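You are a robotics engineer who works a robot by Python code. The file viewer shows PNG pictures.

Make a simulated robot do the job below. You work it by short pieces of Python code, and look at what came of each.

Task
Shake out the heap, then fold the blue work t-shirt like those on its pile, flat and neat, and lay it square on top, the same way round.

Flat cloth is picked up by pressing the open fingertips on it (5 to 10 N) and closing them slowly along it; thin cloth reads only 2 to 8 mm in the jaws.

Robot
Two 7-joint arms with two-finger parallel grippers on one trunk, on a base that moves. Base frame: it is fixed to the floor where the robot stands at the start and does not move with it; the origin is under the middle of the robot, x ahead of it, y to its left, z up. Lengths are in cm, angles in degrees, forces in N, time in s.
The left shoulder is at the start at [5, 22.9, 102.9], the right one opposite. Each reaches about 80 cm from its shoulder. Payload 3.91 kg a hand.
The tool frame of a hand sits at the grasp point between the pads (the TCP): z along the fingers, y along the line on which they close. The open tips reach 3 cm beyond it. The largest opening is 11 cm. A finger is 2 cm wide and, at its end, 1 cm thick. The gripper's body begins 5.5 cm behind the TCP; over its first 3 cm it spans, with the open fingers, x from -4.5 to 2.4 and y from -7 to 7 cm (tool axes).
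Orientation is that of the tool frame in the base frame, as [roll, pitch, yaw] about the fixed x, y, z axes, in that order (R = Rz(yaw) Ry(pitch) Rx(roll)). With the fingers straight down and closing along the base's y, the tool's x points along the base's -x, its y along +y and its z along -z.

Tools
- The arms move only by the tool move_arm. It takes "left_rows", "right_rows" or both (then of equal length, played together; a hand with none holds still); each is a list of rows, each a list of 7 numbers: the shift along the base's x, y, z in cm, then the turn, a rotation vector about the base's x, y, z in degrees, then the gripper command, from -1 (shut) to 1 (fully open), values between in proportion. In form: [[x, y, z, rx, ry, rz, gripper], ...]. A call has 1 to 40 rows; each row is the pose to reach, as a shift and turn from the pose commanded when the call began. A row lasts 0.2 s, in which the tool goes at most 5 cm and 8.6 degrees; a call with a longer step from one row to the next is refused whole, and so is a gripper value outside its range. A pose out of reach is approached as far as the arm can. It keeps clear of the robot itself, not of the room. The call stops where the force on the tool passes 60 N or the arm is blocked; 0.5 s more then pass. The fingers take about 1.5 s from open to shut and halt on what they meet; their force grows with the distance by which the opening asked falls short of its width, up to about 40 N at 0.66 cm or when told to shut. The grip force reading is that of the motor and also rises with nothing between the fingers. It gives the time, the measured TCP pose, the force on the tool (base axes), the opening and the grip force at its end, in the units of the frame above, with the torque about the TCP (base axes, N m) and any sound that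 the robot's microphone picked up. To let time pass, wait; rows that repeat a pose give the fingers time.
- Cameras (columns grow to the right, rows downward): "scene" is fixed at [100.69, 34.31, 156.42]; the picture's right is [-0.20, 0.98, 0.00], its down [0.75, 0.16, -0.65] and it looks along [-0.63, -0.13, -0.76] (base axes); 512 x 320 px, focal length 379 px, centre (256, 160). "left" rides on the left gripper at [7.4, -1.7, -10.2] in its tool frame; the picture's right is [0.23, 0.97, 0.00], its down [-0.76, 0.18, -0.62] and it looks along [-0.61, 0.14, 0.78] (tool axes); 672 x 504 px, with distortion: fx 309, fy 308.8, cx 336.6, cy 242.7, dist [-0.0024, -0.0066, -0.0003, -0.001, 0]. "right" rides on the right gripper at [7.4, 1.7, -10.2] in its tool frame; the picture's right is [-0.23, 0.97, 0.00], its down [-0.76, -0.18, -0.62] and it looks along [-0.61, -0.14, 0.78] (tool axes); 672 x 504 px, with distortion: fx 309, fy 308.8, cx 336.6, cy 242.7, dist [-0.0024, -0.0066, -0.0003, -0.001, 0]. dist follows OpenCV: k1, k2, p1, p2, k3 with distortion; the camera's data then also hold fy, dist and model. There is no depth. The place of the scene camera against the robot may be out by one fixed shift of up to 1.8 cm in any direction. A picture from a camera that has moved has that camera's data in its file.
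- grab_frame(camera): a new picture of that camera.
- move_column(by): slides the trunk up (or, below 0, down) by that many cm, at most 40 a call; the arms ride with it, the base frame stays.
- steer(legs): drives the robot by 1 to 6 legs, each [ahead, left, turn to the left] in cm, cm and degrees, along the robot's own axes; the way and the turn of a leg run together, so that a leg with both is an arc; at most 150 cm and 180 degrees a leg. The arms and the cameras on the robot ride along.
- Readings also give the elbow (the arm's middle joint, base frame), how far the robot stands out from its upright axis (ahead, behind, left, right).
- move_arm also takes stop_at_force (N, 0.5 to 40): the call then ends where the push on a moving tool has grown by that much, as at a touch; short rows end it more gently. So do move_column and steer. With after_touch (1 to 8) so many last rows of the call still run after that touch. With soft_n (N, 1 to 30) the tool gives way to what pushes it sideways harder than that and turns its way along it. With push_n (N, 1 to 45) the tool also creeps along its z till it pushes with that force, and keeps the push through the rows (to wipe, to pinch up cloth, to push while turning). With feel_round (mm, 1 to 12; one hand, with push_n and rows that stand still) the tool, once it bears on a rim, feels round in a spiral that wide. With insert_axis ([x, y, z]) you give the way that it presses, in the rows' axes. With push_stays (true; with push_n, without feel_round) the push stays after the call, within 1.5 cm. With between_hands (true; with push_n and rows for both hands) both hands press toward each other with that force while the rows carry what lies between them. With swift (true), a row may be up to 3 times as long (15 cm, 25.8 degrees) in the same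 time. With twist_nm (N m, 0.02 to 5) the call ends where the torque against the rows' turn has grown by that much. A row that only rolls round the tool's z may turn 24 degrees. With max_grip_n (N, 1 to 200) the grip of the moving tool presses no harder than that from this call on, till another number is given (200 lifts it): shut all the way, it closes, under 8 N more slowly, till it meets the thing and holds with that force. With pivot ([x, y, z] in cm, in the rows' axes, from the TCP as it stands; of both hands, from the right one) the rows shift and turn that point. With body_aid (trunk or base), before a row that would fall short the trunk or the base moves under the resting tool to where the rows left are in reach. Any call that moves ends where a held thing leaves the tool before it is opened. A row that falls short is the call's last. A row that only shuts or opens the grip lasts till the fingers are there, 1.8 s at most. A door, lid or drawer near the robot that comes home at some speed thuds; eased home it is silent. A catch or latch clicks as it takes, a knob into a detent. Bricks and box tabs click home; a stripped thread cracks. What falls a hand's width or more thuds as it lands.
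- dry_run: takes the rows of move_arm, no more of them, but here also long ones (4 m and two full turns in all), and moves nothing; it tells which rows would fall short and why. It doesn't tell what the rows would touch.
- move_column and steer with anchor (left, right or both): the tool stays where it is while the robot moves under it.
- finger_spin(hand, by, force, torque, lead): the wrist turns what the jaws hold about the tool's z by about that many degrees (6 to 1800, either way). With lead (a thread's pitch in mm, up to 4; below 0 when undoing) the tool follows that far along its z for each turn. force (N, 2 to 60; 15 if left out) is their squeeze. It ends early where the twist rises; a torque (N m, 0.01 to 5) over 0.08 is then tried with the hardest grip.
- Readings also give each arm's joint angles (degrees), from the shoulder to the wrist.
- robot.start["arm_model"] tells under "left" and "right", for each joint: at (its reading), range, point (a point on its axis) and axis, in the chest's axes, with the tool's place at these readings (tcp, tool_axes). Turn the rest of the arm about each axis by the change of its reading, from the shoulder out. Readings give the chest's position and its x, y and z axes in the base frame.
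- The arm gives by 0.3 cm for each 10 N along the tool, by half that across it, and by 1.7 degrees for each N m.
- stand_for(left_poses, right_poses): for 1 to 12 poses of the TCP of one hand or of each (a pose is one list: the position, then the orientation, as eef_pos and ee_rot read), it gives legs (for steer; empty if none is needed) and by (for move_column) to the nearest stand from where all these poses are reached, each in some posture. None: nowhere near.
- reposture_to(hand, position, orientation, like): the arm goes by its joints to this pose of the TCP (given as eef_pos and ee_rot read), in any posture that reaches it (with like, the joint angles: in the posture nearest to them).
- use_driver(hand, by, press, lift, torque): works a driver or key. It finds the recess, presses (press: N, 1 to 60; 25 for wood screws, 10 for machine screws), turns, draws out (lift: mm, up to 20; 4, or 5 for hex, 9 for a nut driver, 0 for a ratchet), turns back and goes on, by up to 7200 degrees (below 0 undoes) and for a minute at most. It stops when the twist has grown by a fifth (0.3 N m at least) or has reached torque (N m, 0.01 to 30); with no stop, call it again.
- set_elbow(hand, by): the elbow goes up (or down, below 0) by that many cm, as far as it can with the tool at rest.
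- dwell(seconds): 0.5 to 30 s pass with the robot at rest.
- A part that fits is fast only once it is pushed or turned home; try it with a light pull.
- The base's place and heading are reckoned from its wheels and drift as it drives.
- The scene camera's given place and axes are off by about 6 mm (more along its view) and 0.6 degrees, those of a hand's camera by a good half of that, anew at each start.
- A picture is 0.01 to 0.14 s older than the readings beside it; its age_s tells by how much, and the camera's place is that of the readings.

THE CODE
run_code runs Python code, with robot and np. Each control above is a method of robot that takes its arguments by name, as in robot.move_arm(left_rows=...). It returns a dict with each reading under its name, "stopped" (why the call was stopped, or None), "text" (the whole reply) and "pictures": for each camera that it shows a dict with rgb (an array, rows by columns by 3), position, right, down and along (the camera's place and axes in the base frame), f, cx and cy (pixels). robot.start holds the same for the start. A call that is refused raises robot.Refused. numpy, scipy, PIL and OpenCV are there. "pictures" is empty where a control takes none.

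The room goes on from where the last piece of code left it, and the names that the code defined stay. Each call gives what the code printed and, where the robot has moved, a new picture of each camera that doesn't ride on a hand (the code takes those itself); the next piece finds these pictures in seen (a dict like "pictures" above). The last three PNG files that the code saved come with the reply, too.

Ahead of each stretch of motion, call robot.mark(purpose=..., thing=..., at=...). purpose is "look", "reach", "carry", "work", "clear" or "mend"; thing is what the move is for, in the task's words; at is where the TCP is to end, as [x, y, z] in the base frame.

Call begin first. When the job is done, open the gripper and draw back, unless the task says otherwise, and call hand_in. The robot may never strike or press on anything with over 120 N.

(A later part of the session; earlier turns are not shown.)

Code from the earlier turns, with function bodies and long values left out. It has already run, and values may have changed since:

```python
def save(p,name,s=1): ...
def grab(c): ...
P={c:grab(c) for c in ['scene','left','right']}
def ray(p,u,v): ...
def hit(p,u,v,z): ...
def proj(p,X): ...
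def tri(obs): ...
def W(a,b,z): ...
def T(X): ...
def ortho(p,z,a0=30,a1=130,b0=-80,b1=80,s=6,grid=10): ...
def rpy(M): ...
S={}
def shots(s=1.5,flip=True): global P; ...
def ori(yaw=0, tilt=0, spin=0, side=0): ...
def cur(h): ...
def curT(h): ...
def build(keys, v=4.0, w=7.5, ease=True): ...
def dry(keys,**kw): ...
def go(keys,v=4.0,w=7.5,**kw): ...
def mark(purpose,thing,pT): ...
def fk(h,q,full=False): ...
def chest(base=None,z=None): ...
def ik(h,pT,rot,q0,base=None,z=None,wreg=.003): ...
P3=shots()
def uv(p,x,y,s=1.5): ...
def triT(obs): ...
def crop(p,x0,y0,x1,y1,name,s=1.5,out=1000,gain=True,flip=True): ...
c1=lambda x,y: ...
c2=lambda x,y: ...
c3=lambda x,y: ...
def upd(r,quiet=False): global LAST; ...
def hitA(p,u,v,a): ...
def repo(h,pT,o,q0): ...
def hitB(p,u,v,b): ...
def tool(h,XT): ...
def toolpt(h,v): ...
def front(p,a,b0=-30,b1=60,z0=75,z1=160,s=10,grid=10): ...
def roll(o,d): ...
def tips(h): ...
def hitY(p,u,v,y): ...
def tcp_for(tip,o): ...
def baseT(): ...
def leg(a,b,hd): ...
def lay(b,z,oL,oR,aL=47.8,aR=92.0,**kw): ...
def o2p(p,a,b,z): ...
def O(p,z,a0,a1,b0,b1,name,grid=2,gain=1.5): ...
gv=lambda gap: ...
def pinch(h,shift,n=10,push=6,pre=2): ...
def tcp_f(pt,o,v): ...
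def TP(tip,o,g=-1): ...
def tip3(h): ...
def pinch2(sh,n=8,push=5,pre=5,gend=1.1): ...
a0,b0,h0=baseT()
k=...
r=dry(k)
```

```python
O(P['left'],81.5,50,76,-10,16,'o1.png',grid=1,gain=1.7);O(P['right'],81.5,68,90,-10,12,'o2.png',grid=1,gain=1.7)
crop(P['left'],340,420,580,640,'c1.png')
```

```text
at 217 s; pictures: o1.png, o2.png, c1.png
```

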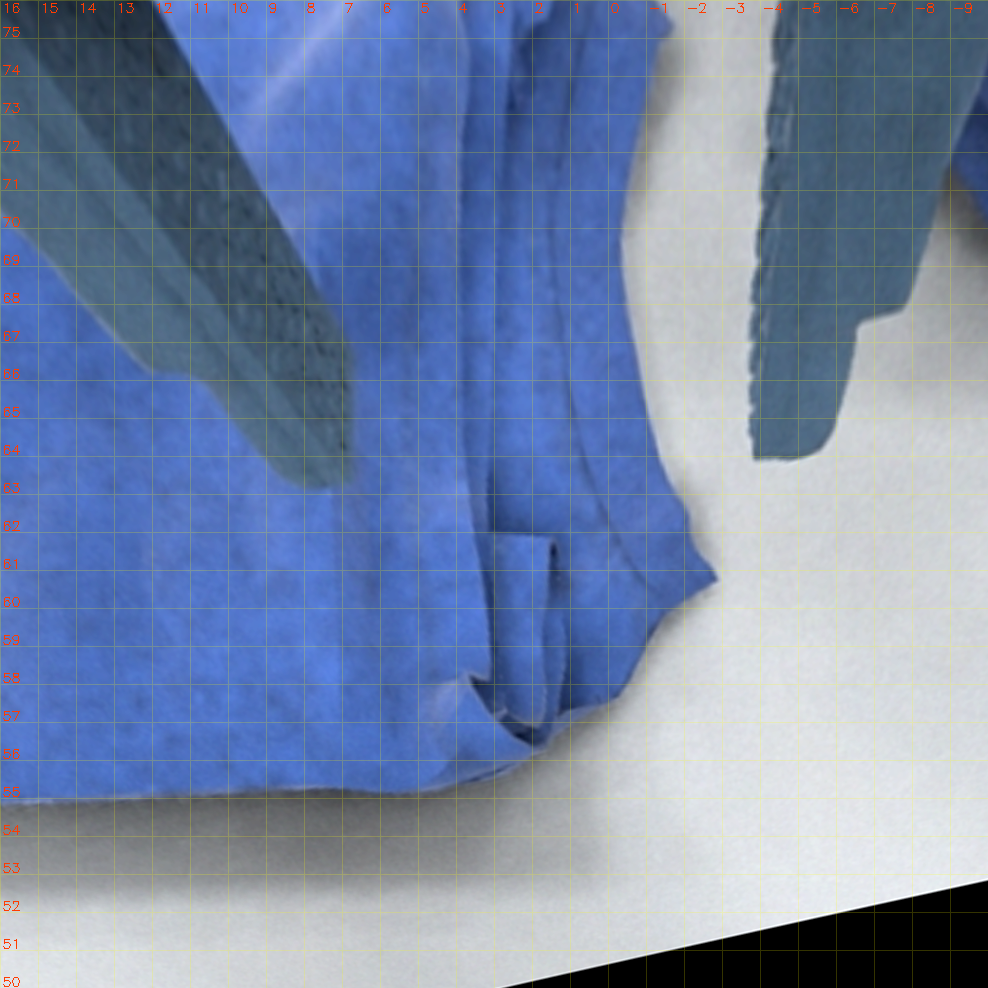

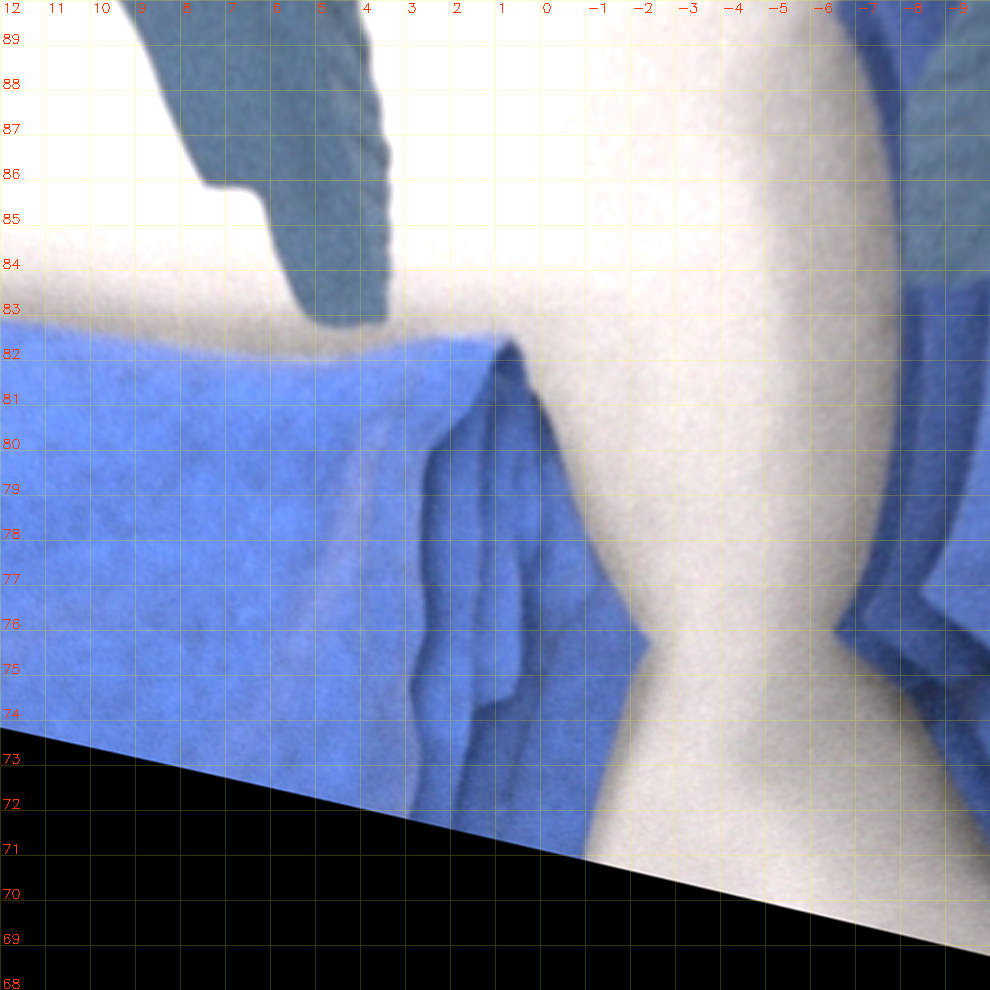

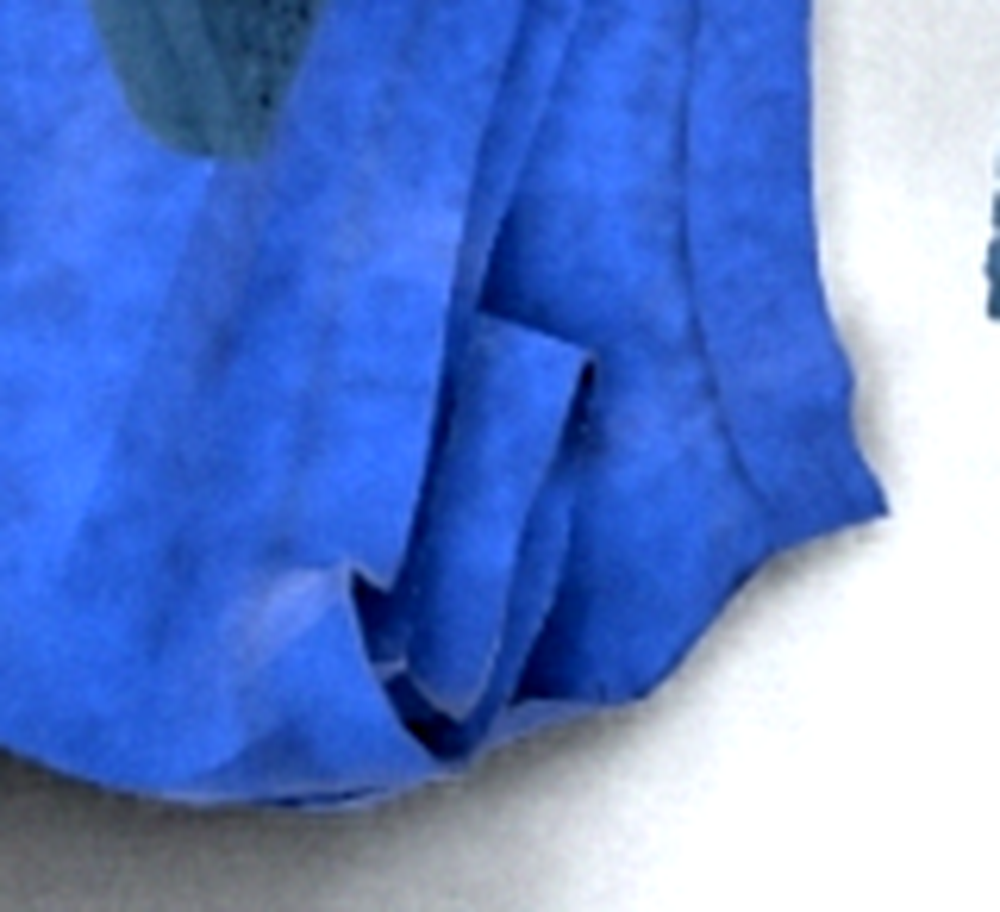

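```python
def sim(seq,qL,qR):
    for (aL,aR,b,z,side,tl),base,cz in seq:
        o=ori(0,tl,0,side)
        l=ik('left',tcp_f((aL,b,z),o,[0,0,3]),o,qL,base=base,z=cz);r=ik('right',tcp_f((aR,b,z),o,[0,0,3]),o,qR,base=base,z=cz)
        qL,qR=l[0],r[0];print((aL,b,z,side),base,cz,'\n   L',l[0],l[1:3],l[3],'\n   R',r[0],r[1:3],r[3])
B0=baseT()
sim([((58.5,78.8,5,80.5,8,0),B0,112),((58.5,78.8,8,111,-20,0),B0,112),((58.5,78.8,8,117,-20,0),B0,118),
 ((74,94.3,-46,117,-25,0),(29,-39,18),118),((74,94.3,-46,111,-25,0),(29,-39,18),118),((74,94.3,-33,109,-35,0),(29,-26,18),118),((74,94.3,-22,99,-45,0),(29,-26,18),118),((74,94.3,-14.5,88,-55,0),(29,-26,18),118),((74,94.3,-14.5,88,-55,0),(29,-15,18),118),((74,94.3,-14.5,88,-55,0),(29,-15,18),108)],S['left_joint angles'],S['right_joint angles'])
```

```text
(58.5, 5, 80.5, 8) (np.float64(21.68269545421834), np.float64(-11.134326106218518), 34.0) 112 
   L [  90.   -4. -108.   86.   87.  -79.   57.] (0.0, 0.0) [ 41.  24. 111.] 
   R [ 83.  35. -97.  76.  89. -70.  75.] (0.0, 0.0) [ 69. -26. 109.]
(58.5, 8, 111, -20) (np.float64(21.68269545421834), np.float64(-11.134326106218518), 34.0) 112 
   L [106.  12. -75.  78. 119. -98.  41.] (0.0, 0.0) [ 35.  31. 121.] 
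   R [ 117.   -7. -146.   19.  139. -114.   47.] (0.8, 1.2) [ 59.  -8. 125.]
(58.5, 8, 117, -20) (np.float64(21.68269545421834), np.float64(-11.134326106218518), 34.0) 118 
   L [106.  12. -75.  78. 118. -98.  41.] (0.0, 0.0) [ 35.  31. 127.] 
   R [ 117.   -7. -146.   19.  139. -114.   47.] (0.8, 1.2) [ 59.  -8. 131.]
(74, -46, 117, -25) (29, -39, 18) 118 
   L [108. -11. -77.  59. 115. -86.  57.] (0.0, 0.0) [ 56. -14. 128.] 
   R [ 114.   -1. -146.   14.  125. -112.   20.] (0.0, 0.0) [ 68. -49. 129.]
(74, -46, 111, -25) (29, -39, 18) 118 
   L [102.  -9. -81.  66. 111. -80.  58.] (0.0, 0.0) [ 57. -13. 125.] 
   R [ 117.    5. -145.   35.  126. -101.   31.] (0.0, 0.0) [ 68. -52. 130.]
(74, -33, 109, -35) (29, -26, 18) 118 
   L [ 95.  -3. -79.  73. 110. -71.  57.] (0.0, 0.0) [ 57.   4. 121.] 
   R [ 111.    0. -146.   29.  119. -105.   31.] (0.0, 0.0) [ 69. -36. 127.]
(74, -22, 99, -45) (29, -26, 18) 118 
   L [ 78.  19. -79.  85. 110. -64.  41.] (0.0, 0.0) [ 52.  14. 112.] 
   R [  90.  -16. -138.    8.  101. -108.   34.] (4.1, 4.7) [ 66. -28. 117.]
(74, -14.5, 88, -55) (29, -26, 18) 118 
   L [ 60.  26. -74.  75. 117. -64.  13.] (0.0, 0.0) [ 47.  16. 104.] 
   R [  78.  -22. -127.    8.   82. -104.   43.] (10.2, 12.0) [ 63. -25. 111.]
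(74, -14.5, 88, -55) (29, -15, 18) 118 
   L [ 61.  14. -79.  76. 111. -55.  24.] (0.0, 0.0) [ 50.  22. 103.] 
   R [  77.  -15. -127.    8.   80. -104.   38.] (5.2, 6.1) [ 65. -17. 110.]
(74, -14.5, 88, -55) (29, -15, 18) 108 
   L [ 70.  16. -76.  84. 113. -58.  35.] (0.0, 0.0) [52. 24. 98.] 
   R [  86.  -15. -126.    8.   80. -111.   32.] (3.9, 4.5) [ 66. -17. 105.]
at 217 s; pictures: none, as the robot has not moved
```

```python
o=ori(0,0,0,9)
k=[{'left':TP((58.7,1.65,85),o,gv(6.5)),'right':TP((78.8,1.25,85),o,gv(6.3)),'v':3},{'left':TP((58.7,1.65,81.5),o,gv(6.5)),'right':TP((78.8,1.25,81.1),o,gv(6.3)),'v':1.5}]
r=dry(k);assert 'every row' in r['text']
mark('reach','blue work t-shirt: folded packet at its shoulders',(78.8,1,83.5))
go(k)
shots();
```

```text
DRY: every row is in reach
t 218.7 stopped None
  left T [58.7  1.1 84.4] rpy [171.2, -0.1, -160.2] F [0.2, 0.5, 0.2] gap 6.44 gf 0.0 J [91.3, -9.8, -107.8, 83.2, 89.1, -79.9, 59.8]
  right T [78.8  0.8 84.1] rpy [170.8, 0.1, -160.6] F [0.0, 0.0, 0.2] gap 6.37 gf 0.1 J [83.5, 42.4, -96.9, 83.0, 89.0, -69.3, 74.4]
  base [ 21.7 -11.1] 53.4 chest z 112.12
  > left joints allow a turn about the tool's z of: [230.0, -110.0]
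  > right joints allow a turn about the tool's z of: [90.0, -240.0]
at 219 s; pictures: scene, l.png, r.png
```

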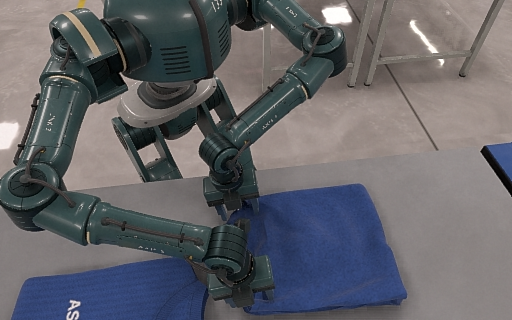

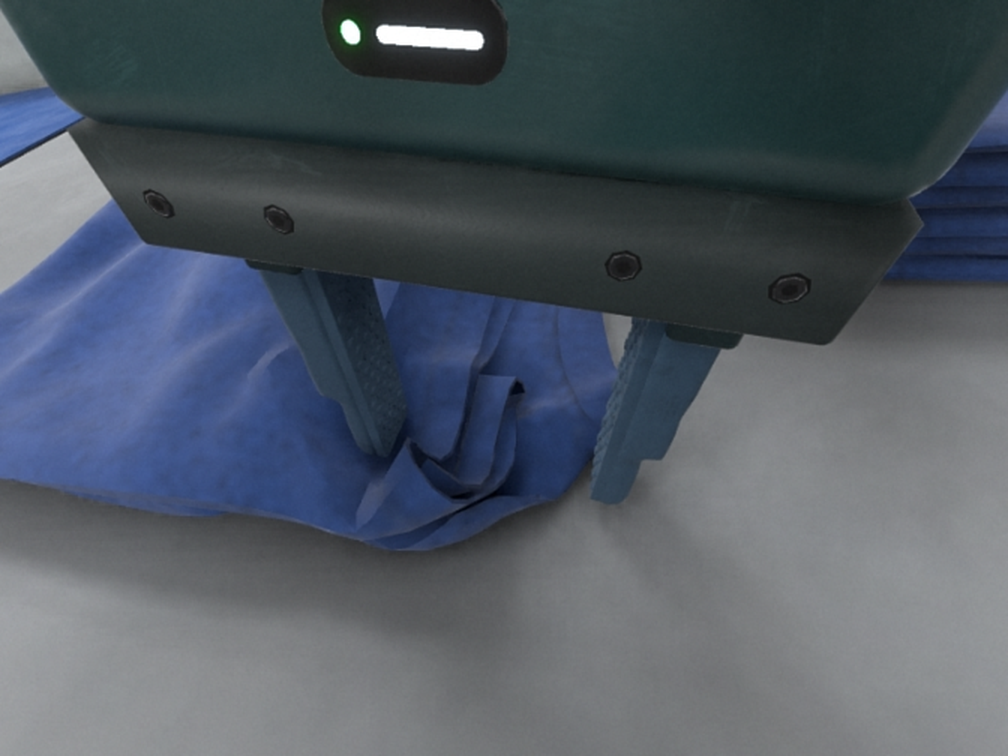

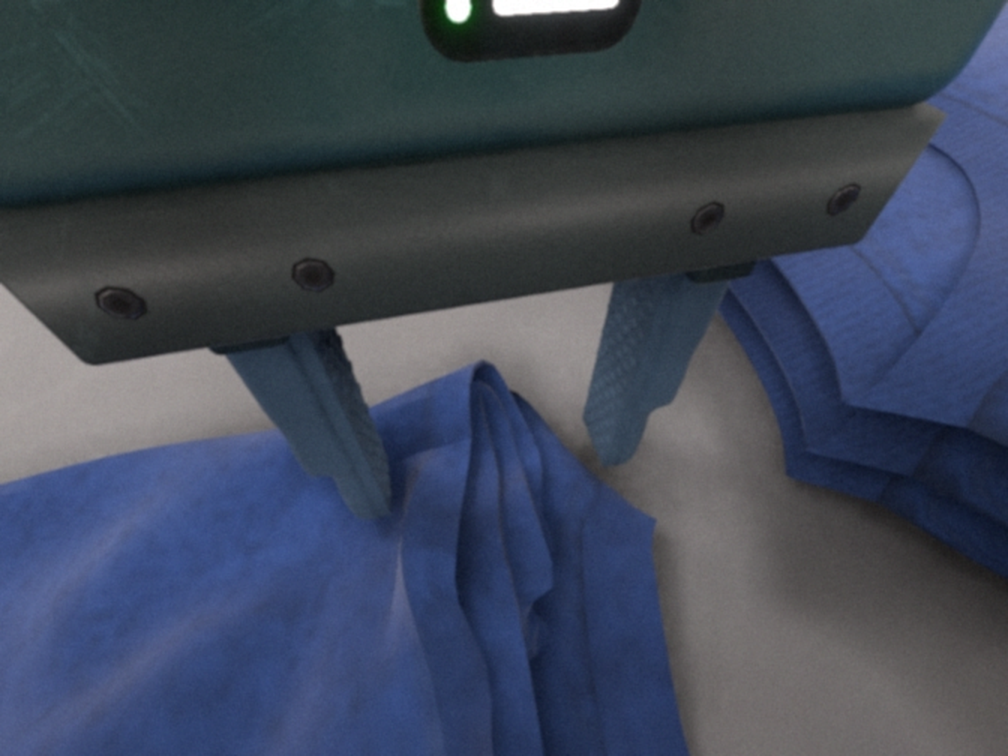

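```python
pinch2({'left':(0,2.7,-0.25),'right':(0,2.7,-0.25)},n=12,pre=6,push=6,gend=1.7)
shots();
```

```text
t 223.1 stopped None
  left T [58.7  3.6 84. ] rpy [171.6, -0.1, -160.6] F [1.6, -3.7, 6.1] gap 0.76 gf 28.1 J [90.9, -5.9, -108.2, 84.9, 88.1, -79.0, 57.6]
  right T [78.7  3.6 83.6] rpy [170.7, 0.4, -160.8] F [-0.2, -1.1, 7.5] gap 0.72 gf 28.8 J [82.4, 37.2, -96.1, 78.1, 88.3, -69.2, 75.0]
  base [ 21.7 -11.1] 53.4 chest z 112.11
  > left_mean force: [1.77, -3.86, 6.54]
  > right_mean force: [-0.37, -1.71, 8.48]
  > left joints allow a turn about the tool's z of: [230.0, -110.0]
  > right joints allow a turn about the tool's z of: [90.0, -240.0]
at 223 s; pictures: scene, l.png, r.png
```

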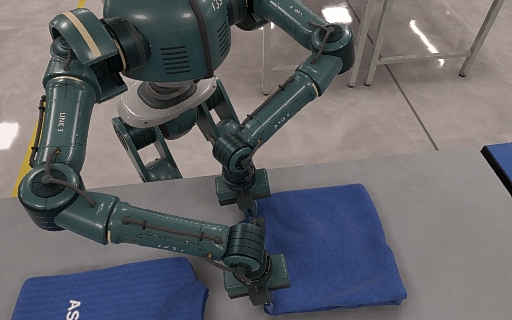

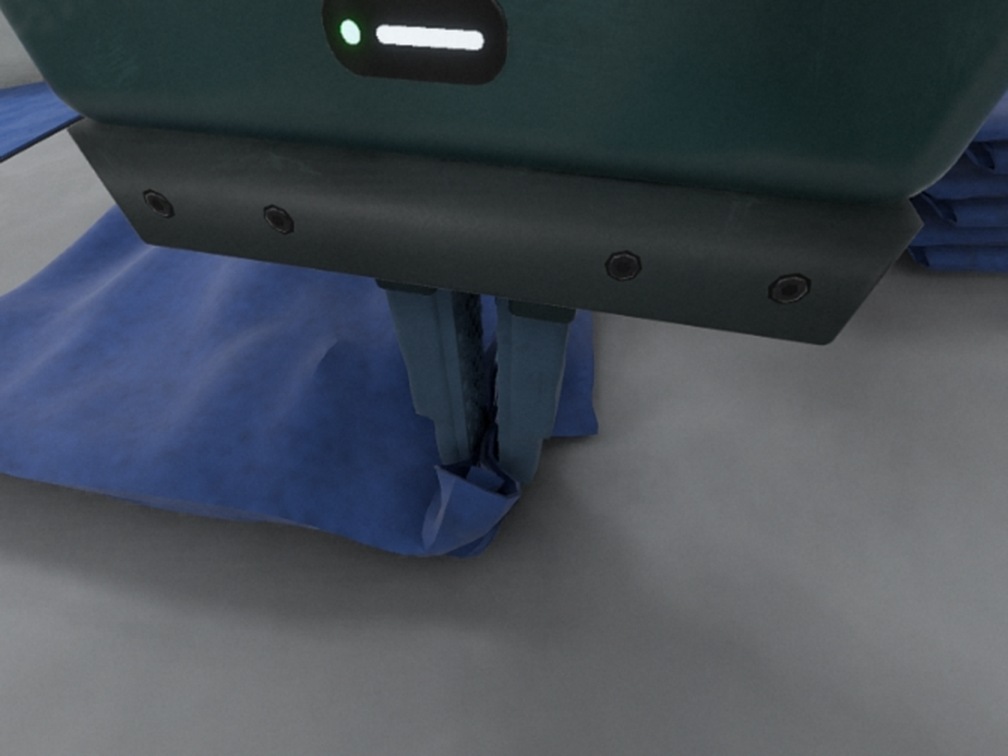

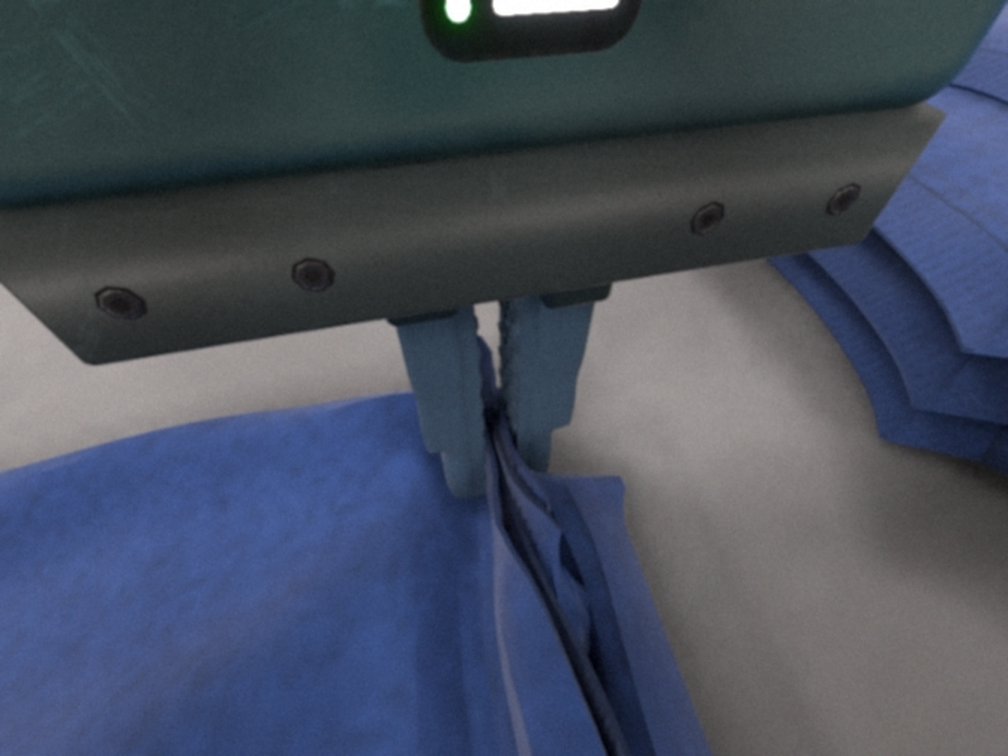

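```python
tl=tip3('left');tr=tip3('right');print(tl,tr)
k=[{'left':TP(tl+[0,0.3,3],ori(0,0,0,6)),'right':TP(tr+[0,0.3,3],ori(0,0,0,6)),'v':1.5},
   {'left':TP((58.7,7,92),ori(0,3,0,0)),'right':TP((78.8,7,92),ori(0,3,0,0)),'v':2.5}]
r=dry(k);assert 'every row' in r['text']
mark('carry','blue work t-shirt: folded, onto its pile',(94,-14.5,91))
go(k,max_grip_n=200)
shots();
```

```text
[58.6  4.1 81. ] [78.8  4.1 80.6]
DRY: every row is in reach
t 225.0 stopped None
  left T [58.6  7.3 94.8] rpy [179.4, 3.0, -160.5] F [0.5, 0.4, 0.1] gap 0.68 gf 25.4 J [99.4, 7.0, -97.5, 93.4, 96.3, -81.8, 51.9]
  right T [78.7  6.9 94.6] rpy [-179.8, 2.7, -160.5] F [-0.3, 0.3, -0.8] gap 0.68 gf 27.5 J [94.8, 26.9, -95.8, 70.1, 92.6, -87.7, 76.7]
  base [ 21.7 -11.1] 53.4 chest z 112.19
  > left joints allow a turn about the tool's z of: [220.0, -120.0]
  > right joints allow a turn about the tool's z of: [90.0, -240.0]
at 225 s; pictures: scene, l.png, r.png
```

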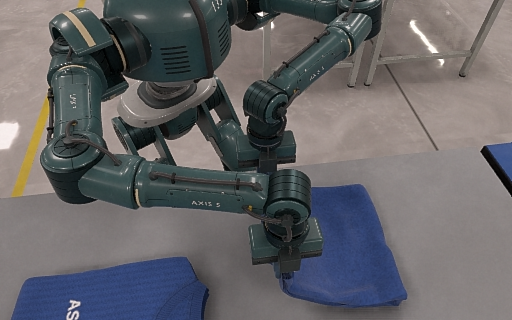

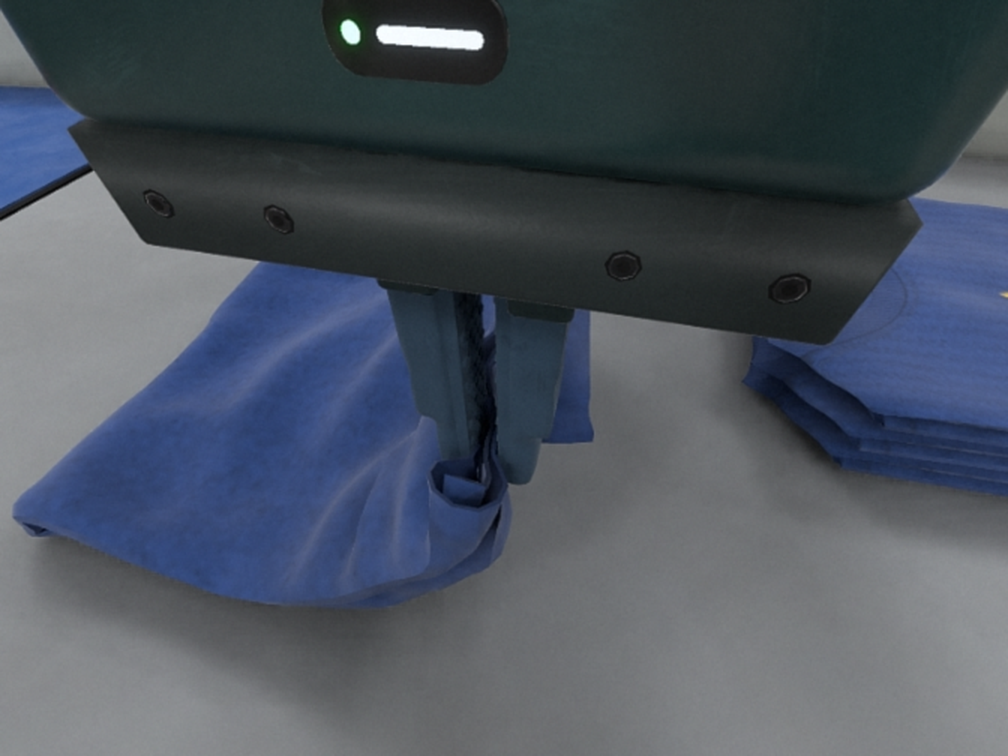

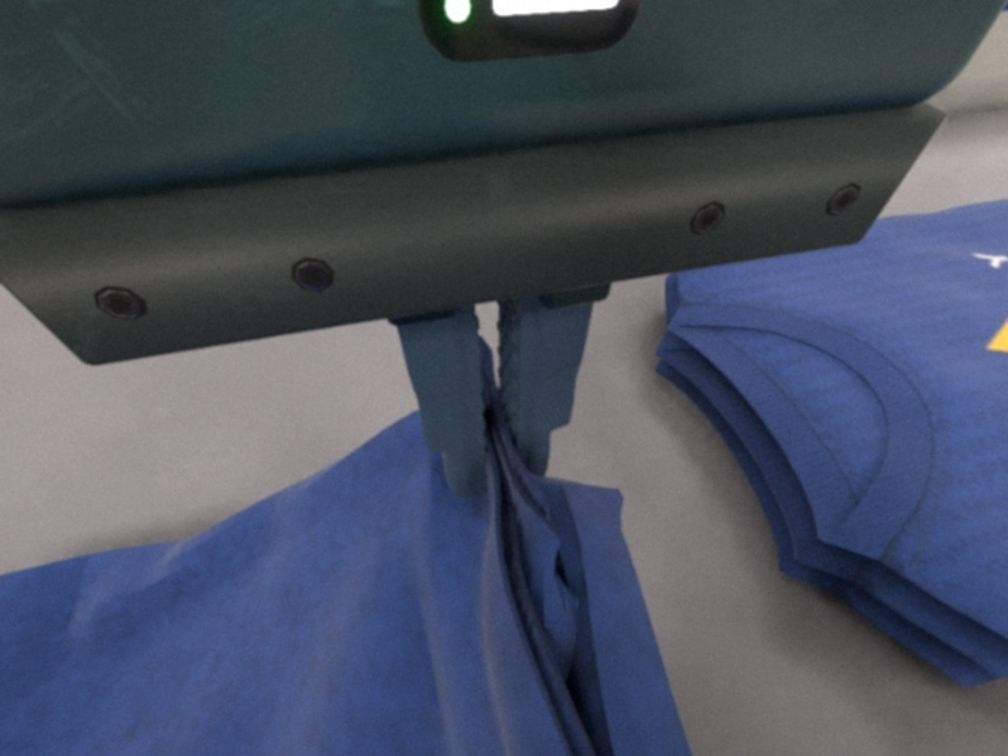

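```python
k=[{'left':TP((58.6,11,102),ori(0,8,0,0)),'right':TP((78.9,11,102),ori(0,8,0,0)),'v':2.5},
   {'left':TP((58.5,13,111),ori(0,12,0,0)),'right':TP((79.0,13,111),ori(0,12,0,0)),'v':2.0}]
r=dry(k);assert 'every row' in r['text']
go(k)
upd(robot.move_column(by=6.5))
shots();save(P['scene'],'s.png',2)
```

```text
DRY: every row is in reach
t 227.7 stopped None
  left T [ 57.9  13.  113.8] rpy [-179.7, 11.9, -160.4] F [0.5, 0.3, -0.5] gap 0.68 gf 24.7 J [114.7, 17.0, -83.6, 90.6, 106.3, -93.8, 42.9]
  right T [ 78.4  13.1 114. ] rpy [-179.9, 11.9, -160.8] F [-0.7, -0.2, -0.8] gap 0.68 gf 27.5 J [111.7, 8.7, -91.3, 45.4, 92.6, -102.5, 69.6]
  base [ 21.7 -11.1] 53.4 chest z 112.18
  > left joints allow a turn about the tool's z of: [210.0, -160.0]
  > right joints allow a turn about the tool's z of: [100.0, -240.0]
t 229.1 stopped None
  left T [ 57.9  13.  120.3] rpy [-179.7, 11.9, -160.4] F [0.7, 0.5, -0.7] gap 0.68 gf 25.1 J [115.4, 17.2, -84.5, 90.8, 106.8, -93.1, 42.8]
  right T [ 78.4  13.  120.4] rpy [-179.9, 11.9, -160.8] F [0.0, -0.1, -0.7] gap 0.68 gf 27.0 J [112.0, 9.0, -92.2, 45.8, 93.4, -102.1, 69.7]
  base [ 21.7 -11.1] 53.4 chest z 118.72
at 229 s; pictures: scene, l.png, r.png, s.png
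```

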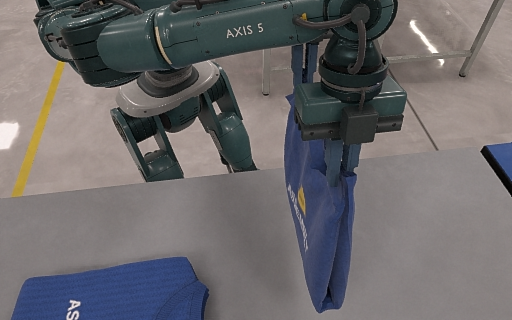

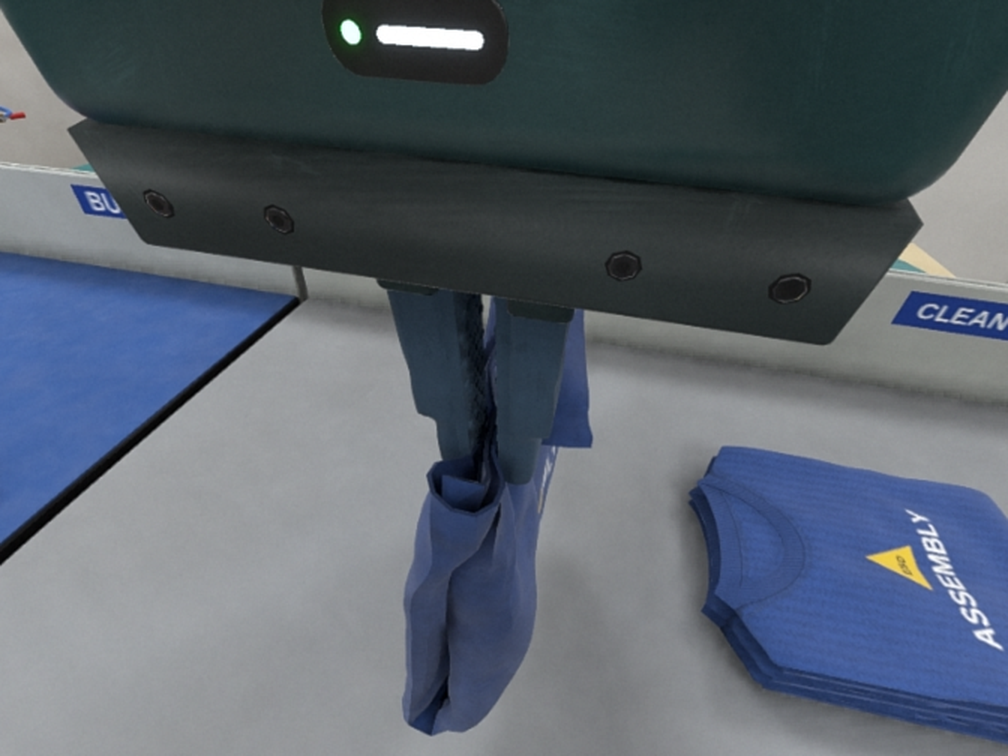

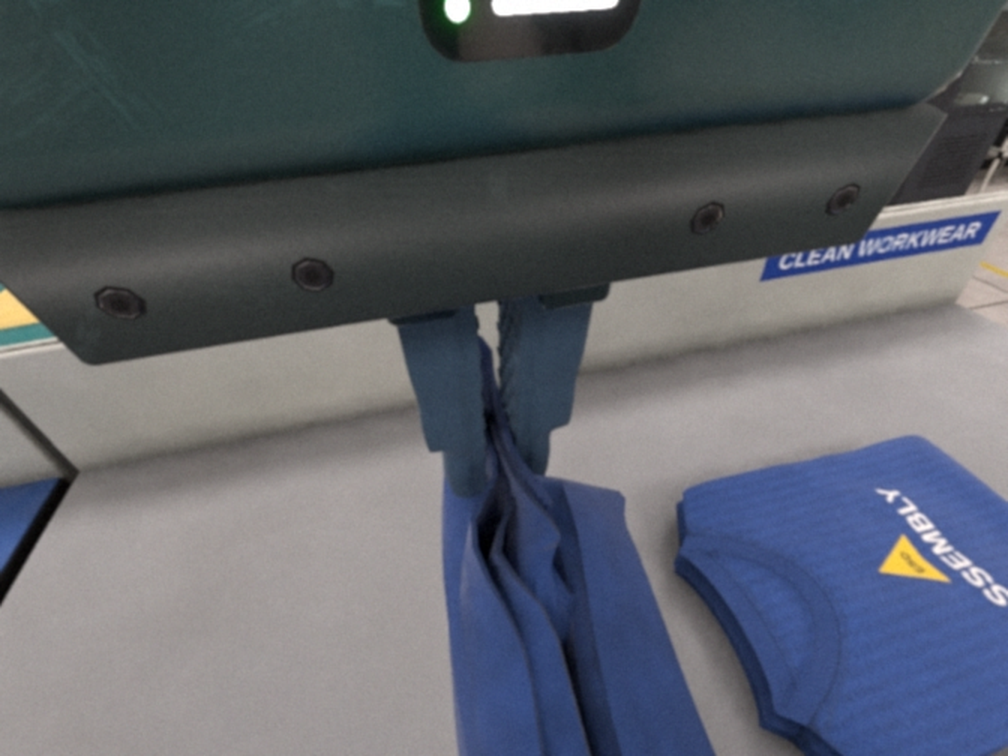

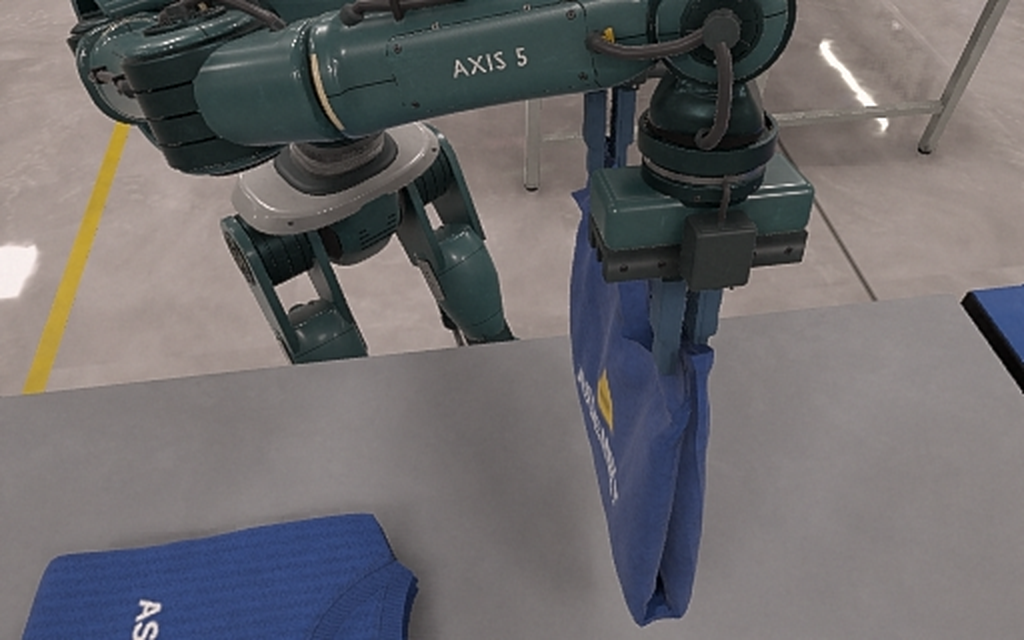

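```python
Pq=P
upd(robot.steer(legs=[leg(30,-33.5,15)]))
k=[{'left':TP((73.8,-45.5,117.5),ori(0,15,0,-20)),'right':TP((94.3,-45.5,117.5),ori(0,15,0,-20)),'v':2.2}]
r=dry(k)
if 'every row' in r['text']:
    go(k);upd(robot.dwell(seconds=1.0),True)
shots();P23=P;save(P['scene'],'s.png',2)
```

```text
t 233.0 stopped None
  left T [ 72.4 -23.3 120.4] rpy [-179.7, 12.0, -179.2] F [0.6, 0.1, -0.7] gap 0.68 gf 24.1 J [115.4, 17.2, -84.4, 90.7, 106.9, -93.1, 42.8]
  right T [ 91.8 -30.  120.4] rpy [-179.9, 12.0, -179.6] F [-0.2, 0.0, -0.8] gap 0.68 gf 27.5 J [112.1, 8.9, -92.2, 45.8, 93.4, -102.1, 69.6]
  base [ 30.2 -34.4] 34.1 chest z 118.72
DRY: every row is in reach
t 235.6 stopped None
  left T [ 73.  -44.5 120.2] rpy [-159.4, 13.9, -155.4] F [0.3, 0.4, -0.2] gap 0.65 gf 23.4 J [115.0, -9.5, -82.5, 74.1, 104.6, -76.1, 75.3]
  right T [ 93.5 -44.6 120.2] rpy [-159.2, 14.2, -155.3] F [-0.3, -0.3, -0.7] gap 0.68 gf 27.1 J [115.4, 26.6, -99.7, 63.9, 84.3, -106.5, 43.3]
  base [ 30.2 -34.4] 34.1 chest z 118.76
  > left joints allow a turn about the tool's z of: [220.0, -100.0]
  > right joints allow a turn about the tool's z of: [130.0, -210.0]
at 237 s; pictures: scene, l.png, r.png, s.png
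```

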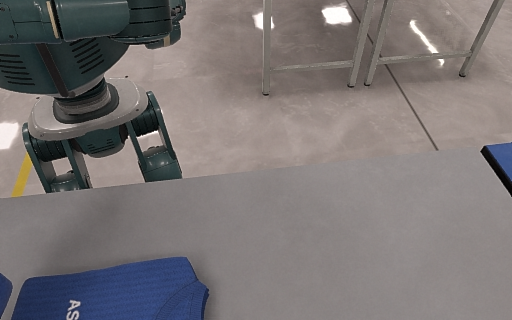

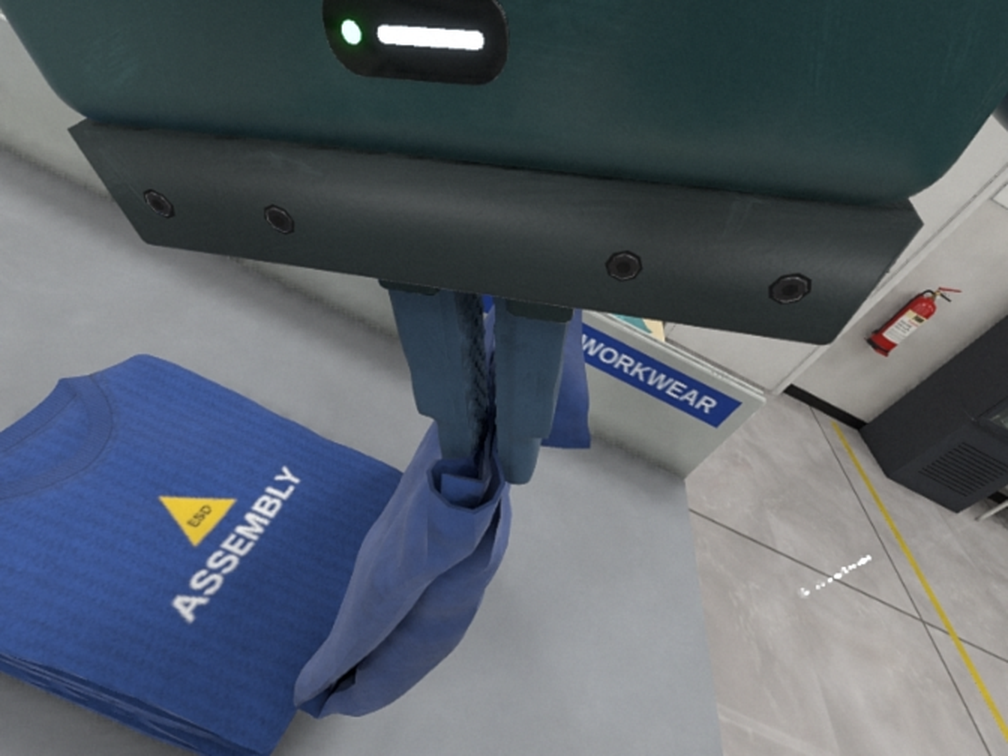

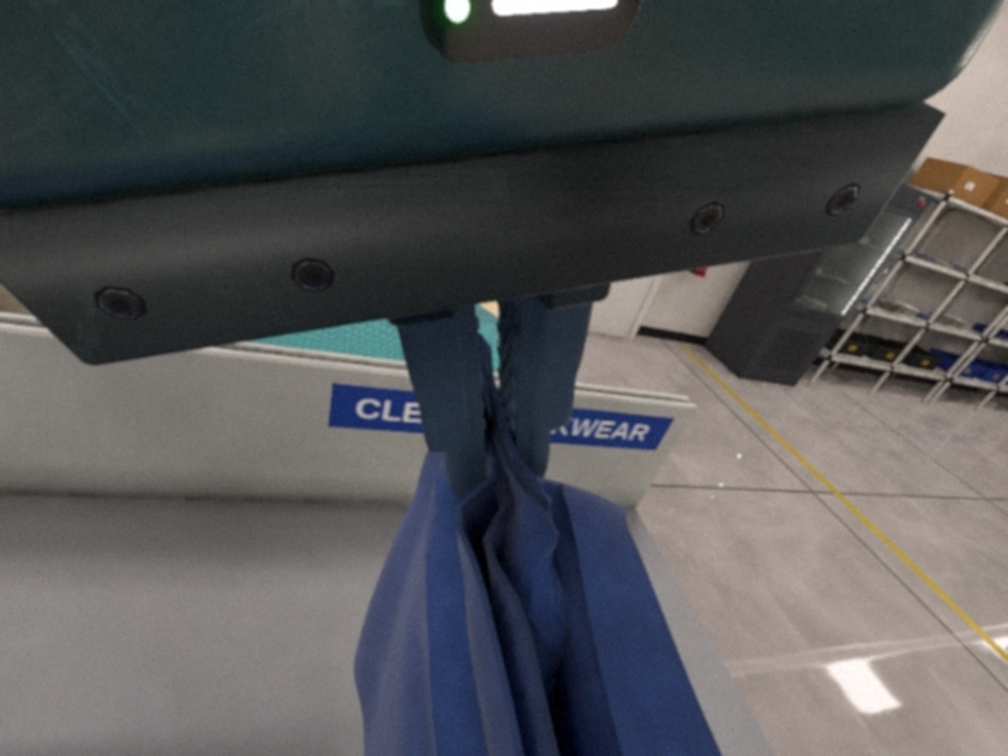

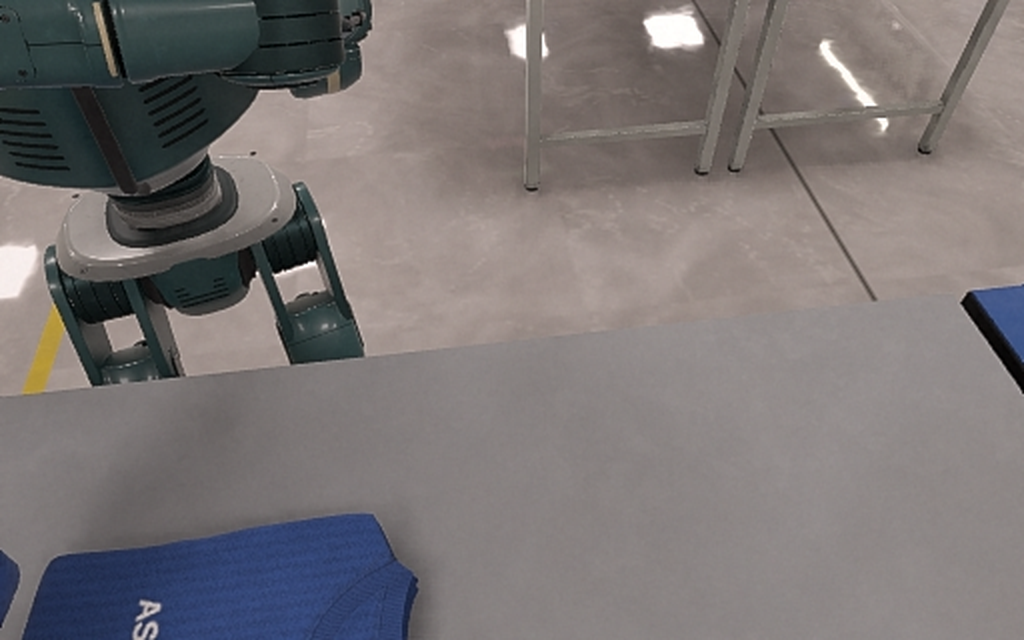

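```python
O(P['left'],85.5,62,106,-52,-2,'o1.png',grid=2,gain=1.4)
O(P3['right'],85.5,62,106,-52,-2,'o2.png',grid=2,gain=1.4)
O(P['scene'],85.5,62,106,-52,-2,'o3.png',grid=2,gain=1.4)
print('bottom corner',triT([uv(P['left'],297,702),(P['scene'],2,276)]))
print(tip3('left'),tip3('right'))
```

```text
bottom corner (array([ 72.3, -42.6,  90.9]), [0.06, 0.06])
[ 73.8 -45.5 117.5] [ 94.3 -45.5 117.5]
at 237 s; pictures: o1.png, o2.png, o3.png
```

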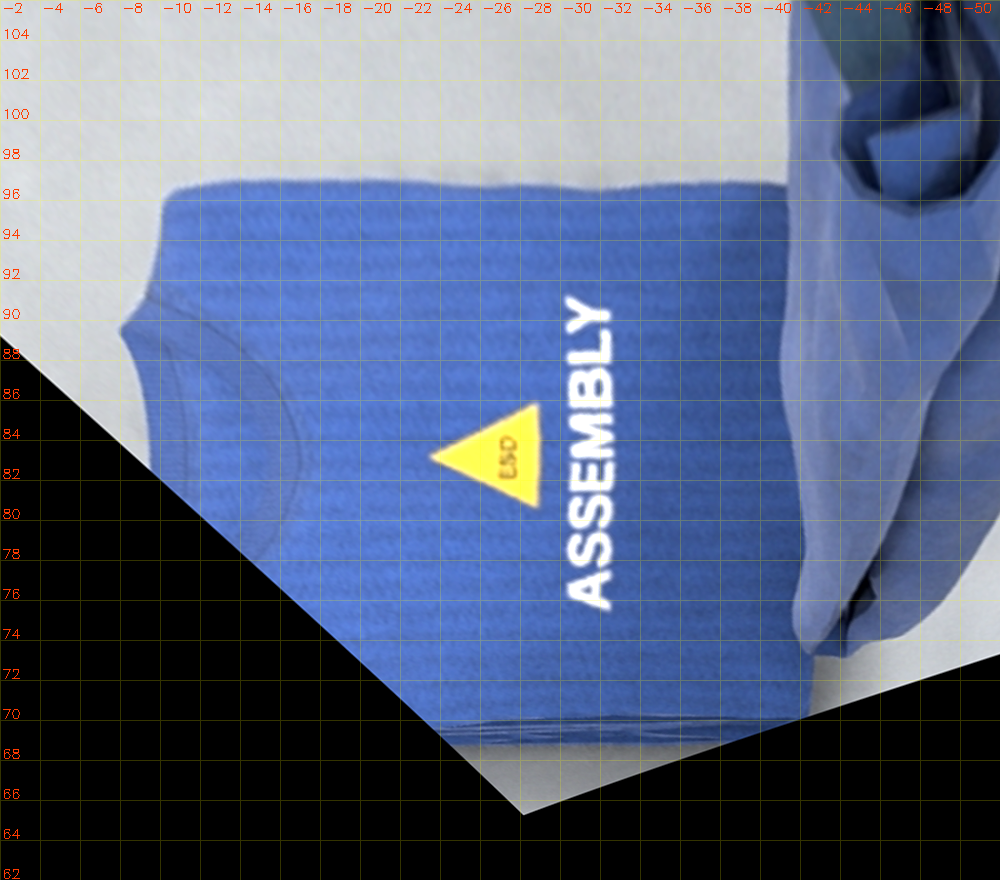

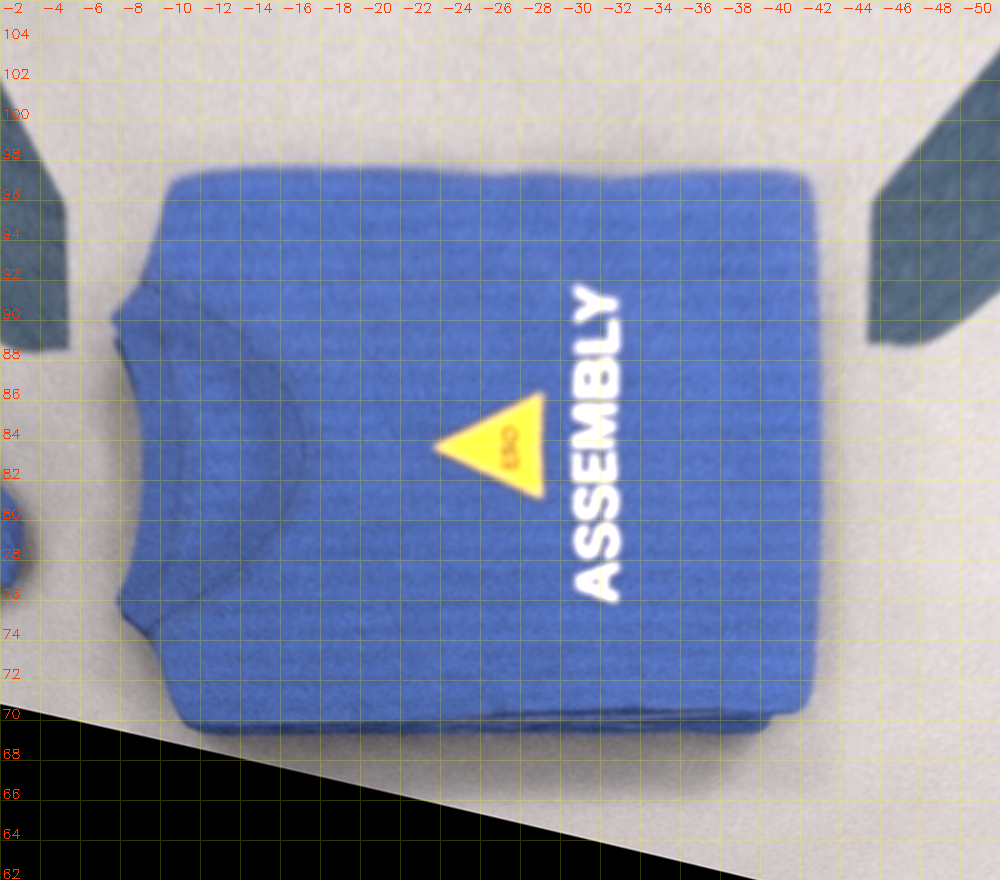

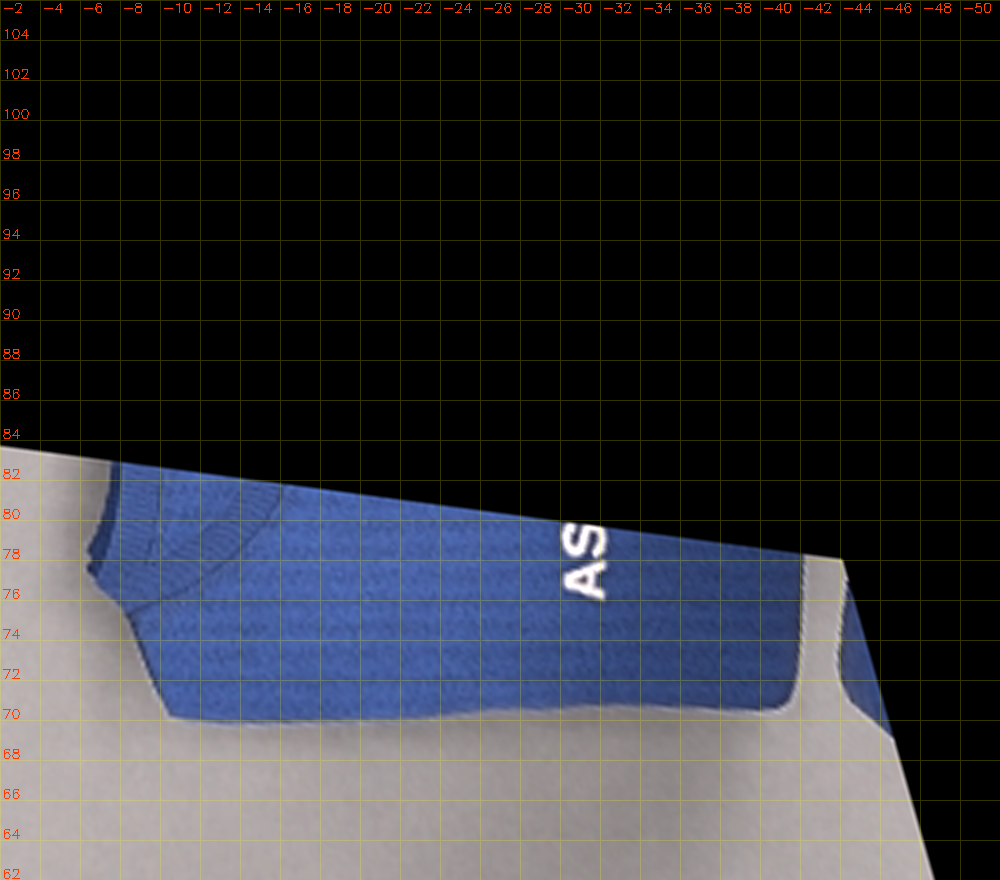

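```python
def PK(b,z,side,tilt=15,aL=73.3,aR=93.8,g=-1,**kw):
    o=ori(0,tilt,0,side)
    return dict(left=TP((aL,b,z),o,g),right=TP((aR,b,z-0.2),o,g),**kw)
k=[PK(-46.5,115,-22,v=1.5),PK(-46,110.5,-22,v=1.5)]
r=dry(k);assert 'every row' in r['text']
go(k)
a0,b0,h0=baseT()
upd(robot.steer(legs=[leg(a0,b0+12,h0)]))
shots();save(P['scene'],'s.png',2);print(tip3('left'),tip3('right'))
```

```text
DRY: every row is in reach
t 239.8 stopped None
  left T [ 72.5 -44.9 113.1] rpy [-157.5, 14.1, -154.9] F [0.6, 0.1, -0.4] gap 0.65 gf 23.2 J [109.3, -7.7, -88.4, 82.8, 98.5, -67.1, 81.1]
  right T [ 93.1 -44.9 113. ] rpy [-157.6, 13.6, -155.0] F [-0.7, -0.3, -0.8] gap 0.68 gf 26.7 J [109.9, 30.0, -102.4, 72.5, 82.2, -101.8, 49.7]
  base [ 30.2 -34.4] 34.1 chest z 118.72
  > left joints allow a turn about the tool's z of: [250.0, -90.0]
  > right joints allow a turn about the tool's z of: [120.0, -220.0]
t 241.8 stopped None
  left T [ 72.4 -33.4 113.2] rpy [-157.2, 13.9, -155.2] F [0.9, 0.3, -0.4] gap 0.65 gf 23.0 J [109.1, -7.5, -88.3, 82.9, 98.6, -66.9, 81.0]
  right T [ 92.9 -33.4 113. ] rpy [-157.6, 13.6, -155.3] F [-0.5, -0.7, -0.8] gap 0.68 gf 26.7 J [110.0, 30.1, -102.3, 72.6, 82.2, -101.9, 49.8]
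  base [ 30.3 -22.6] 33.7 chest z 118.72
[ 73.2 -34.4 110.5] [ 93.7 -34.5 110.3]
at 242 s; pictures: scene, l.png, r.png, s.png
```

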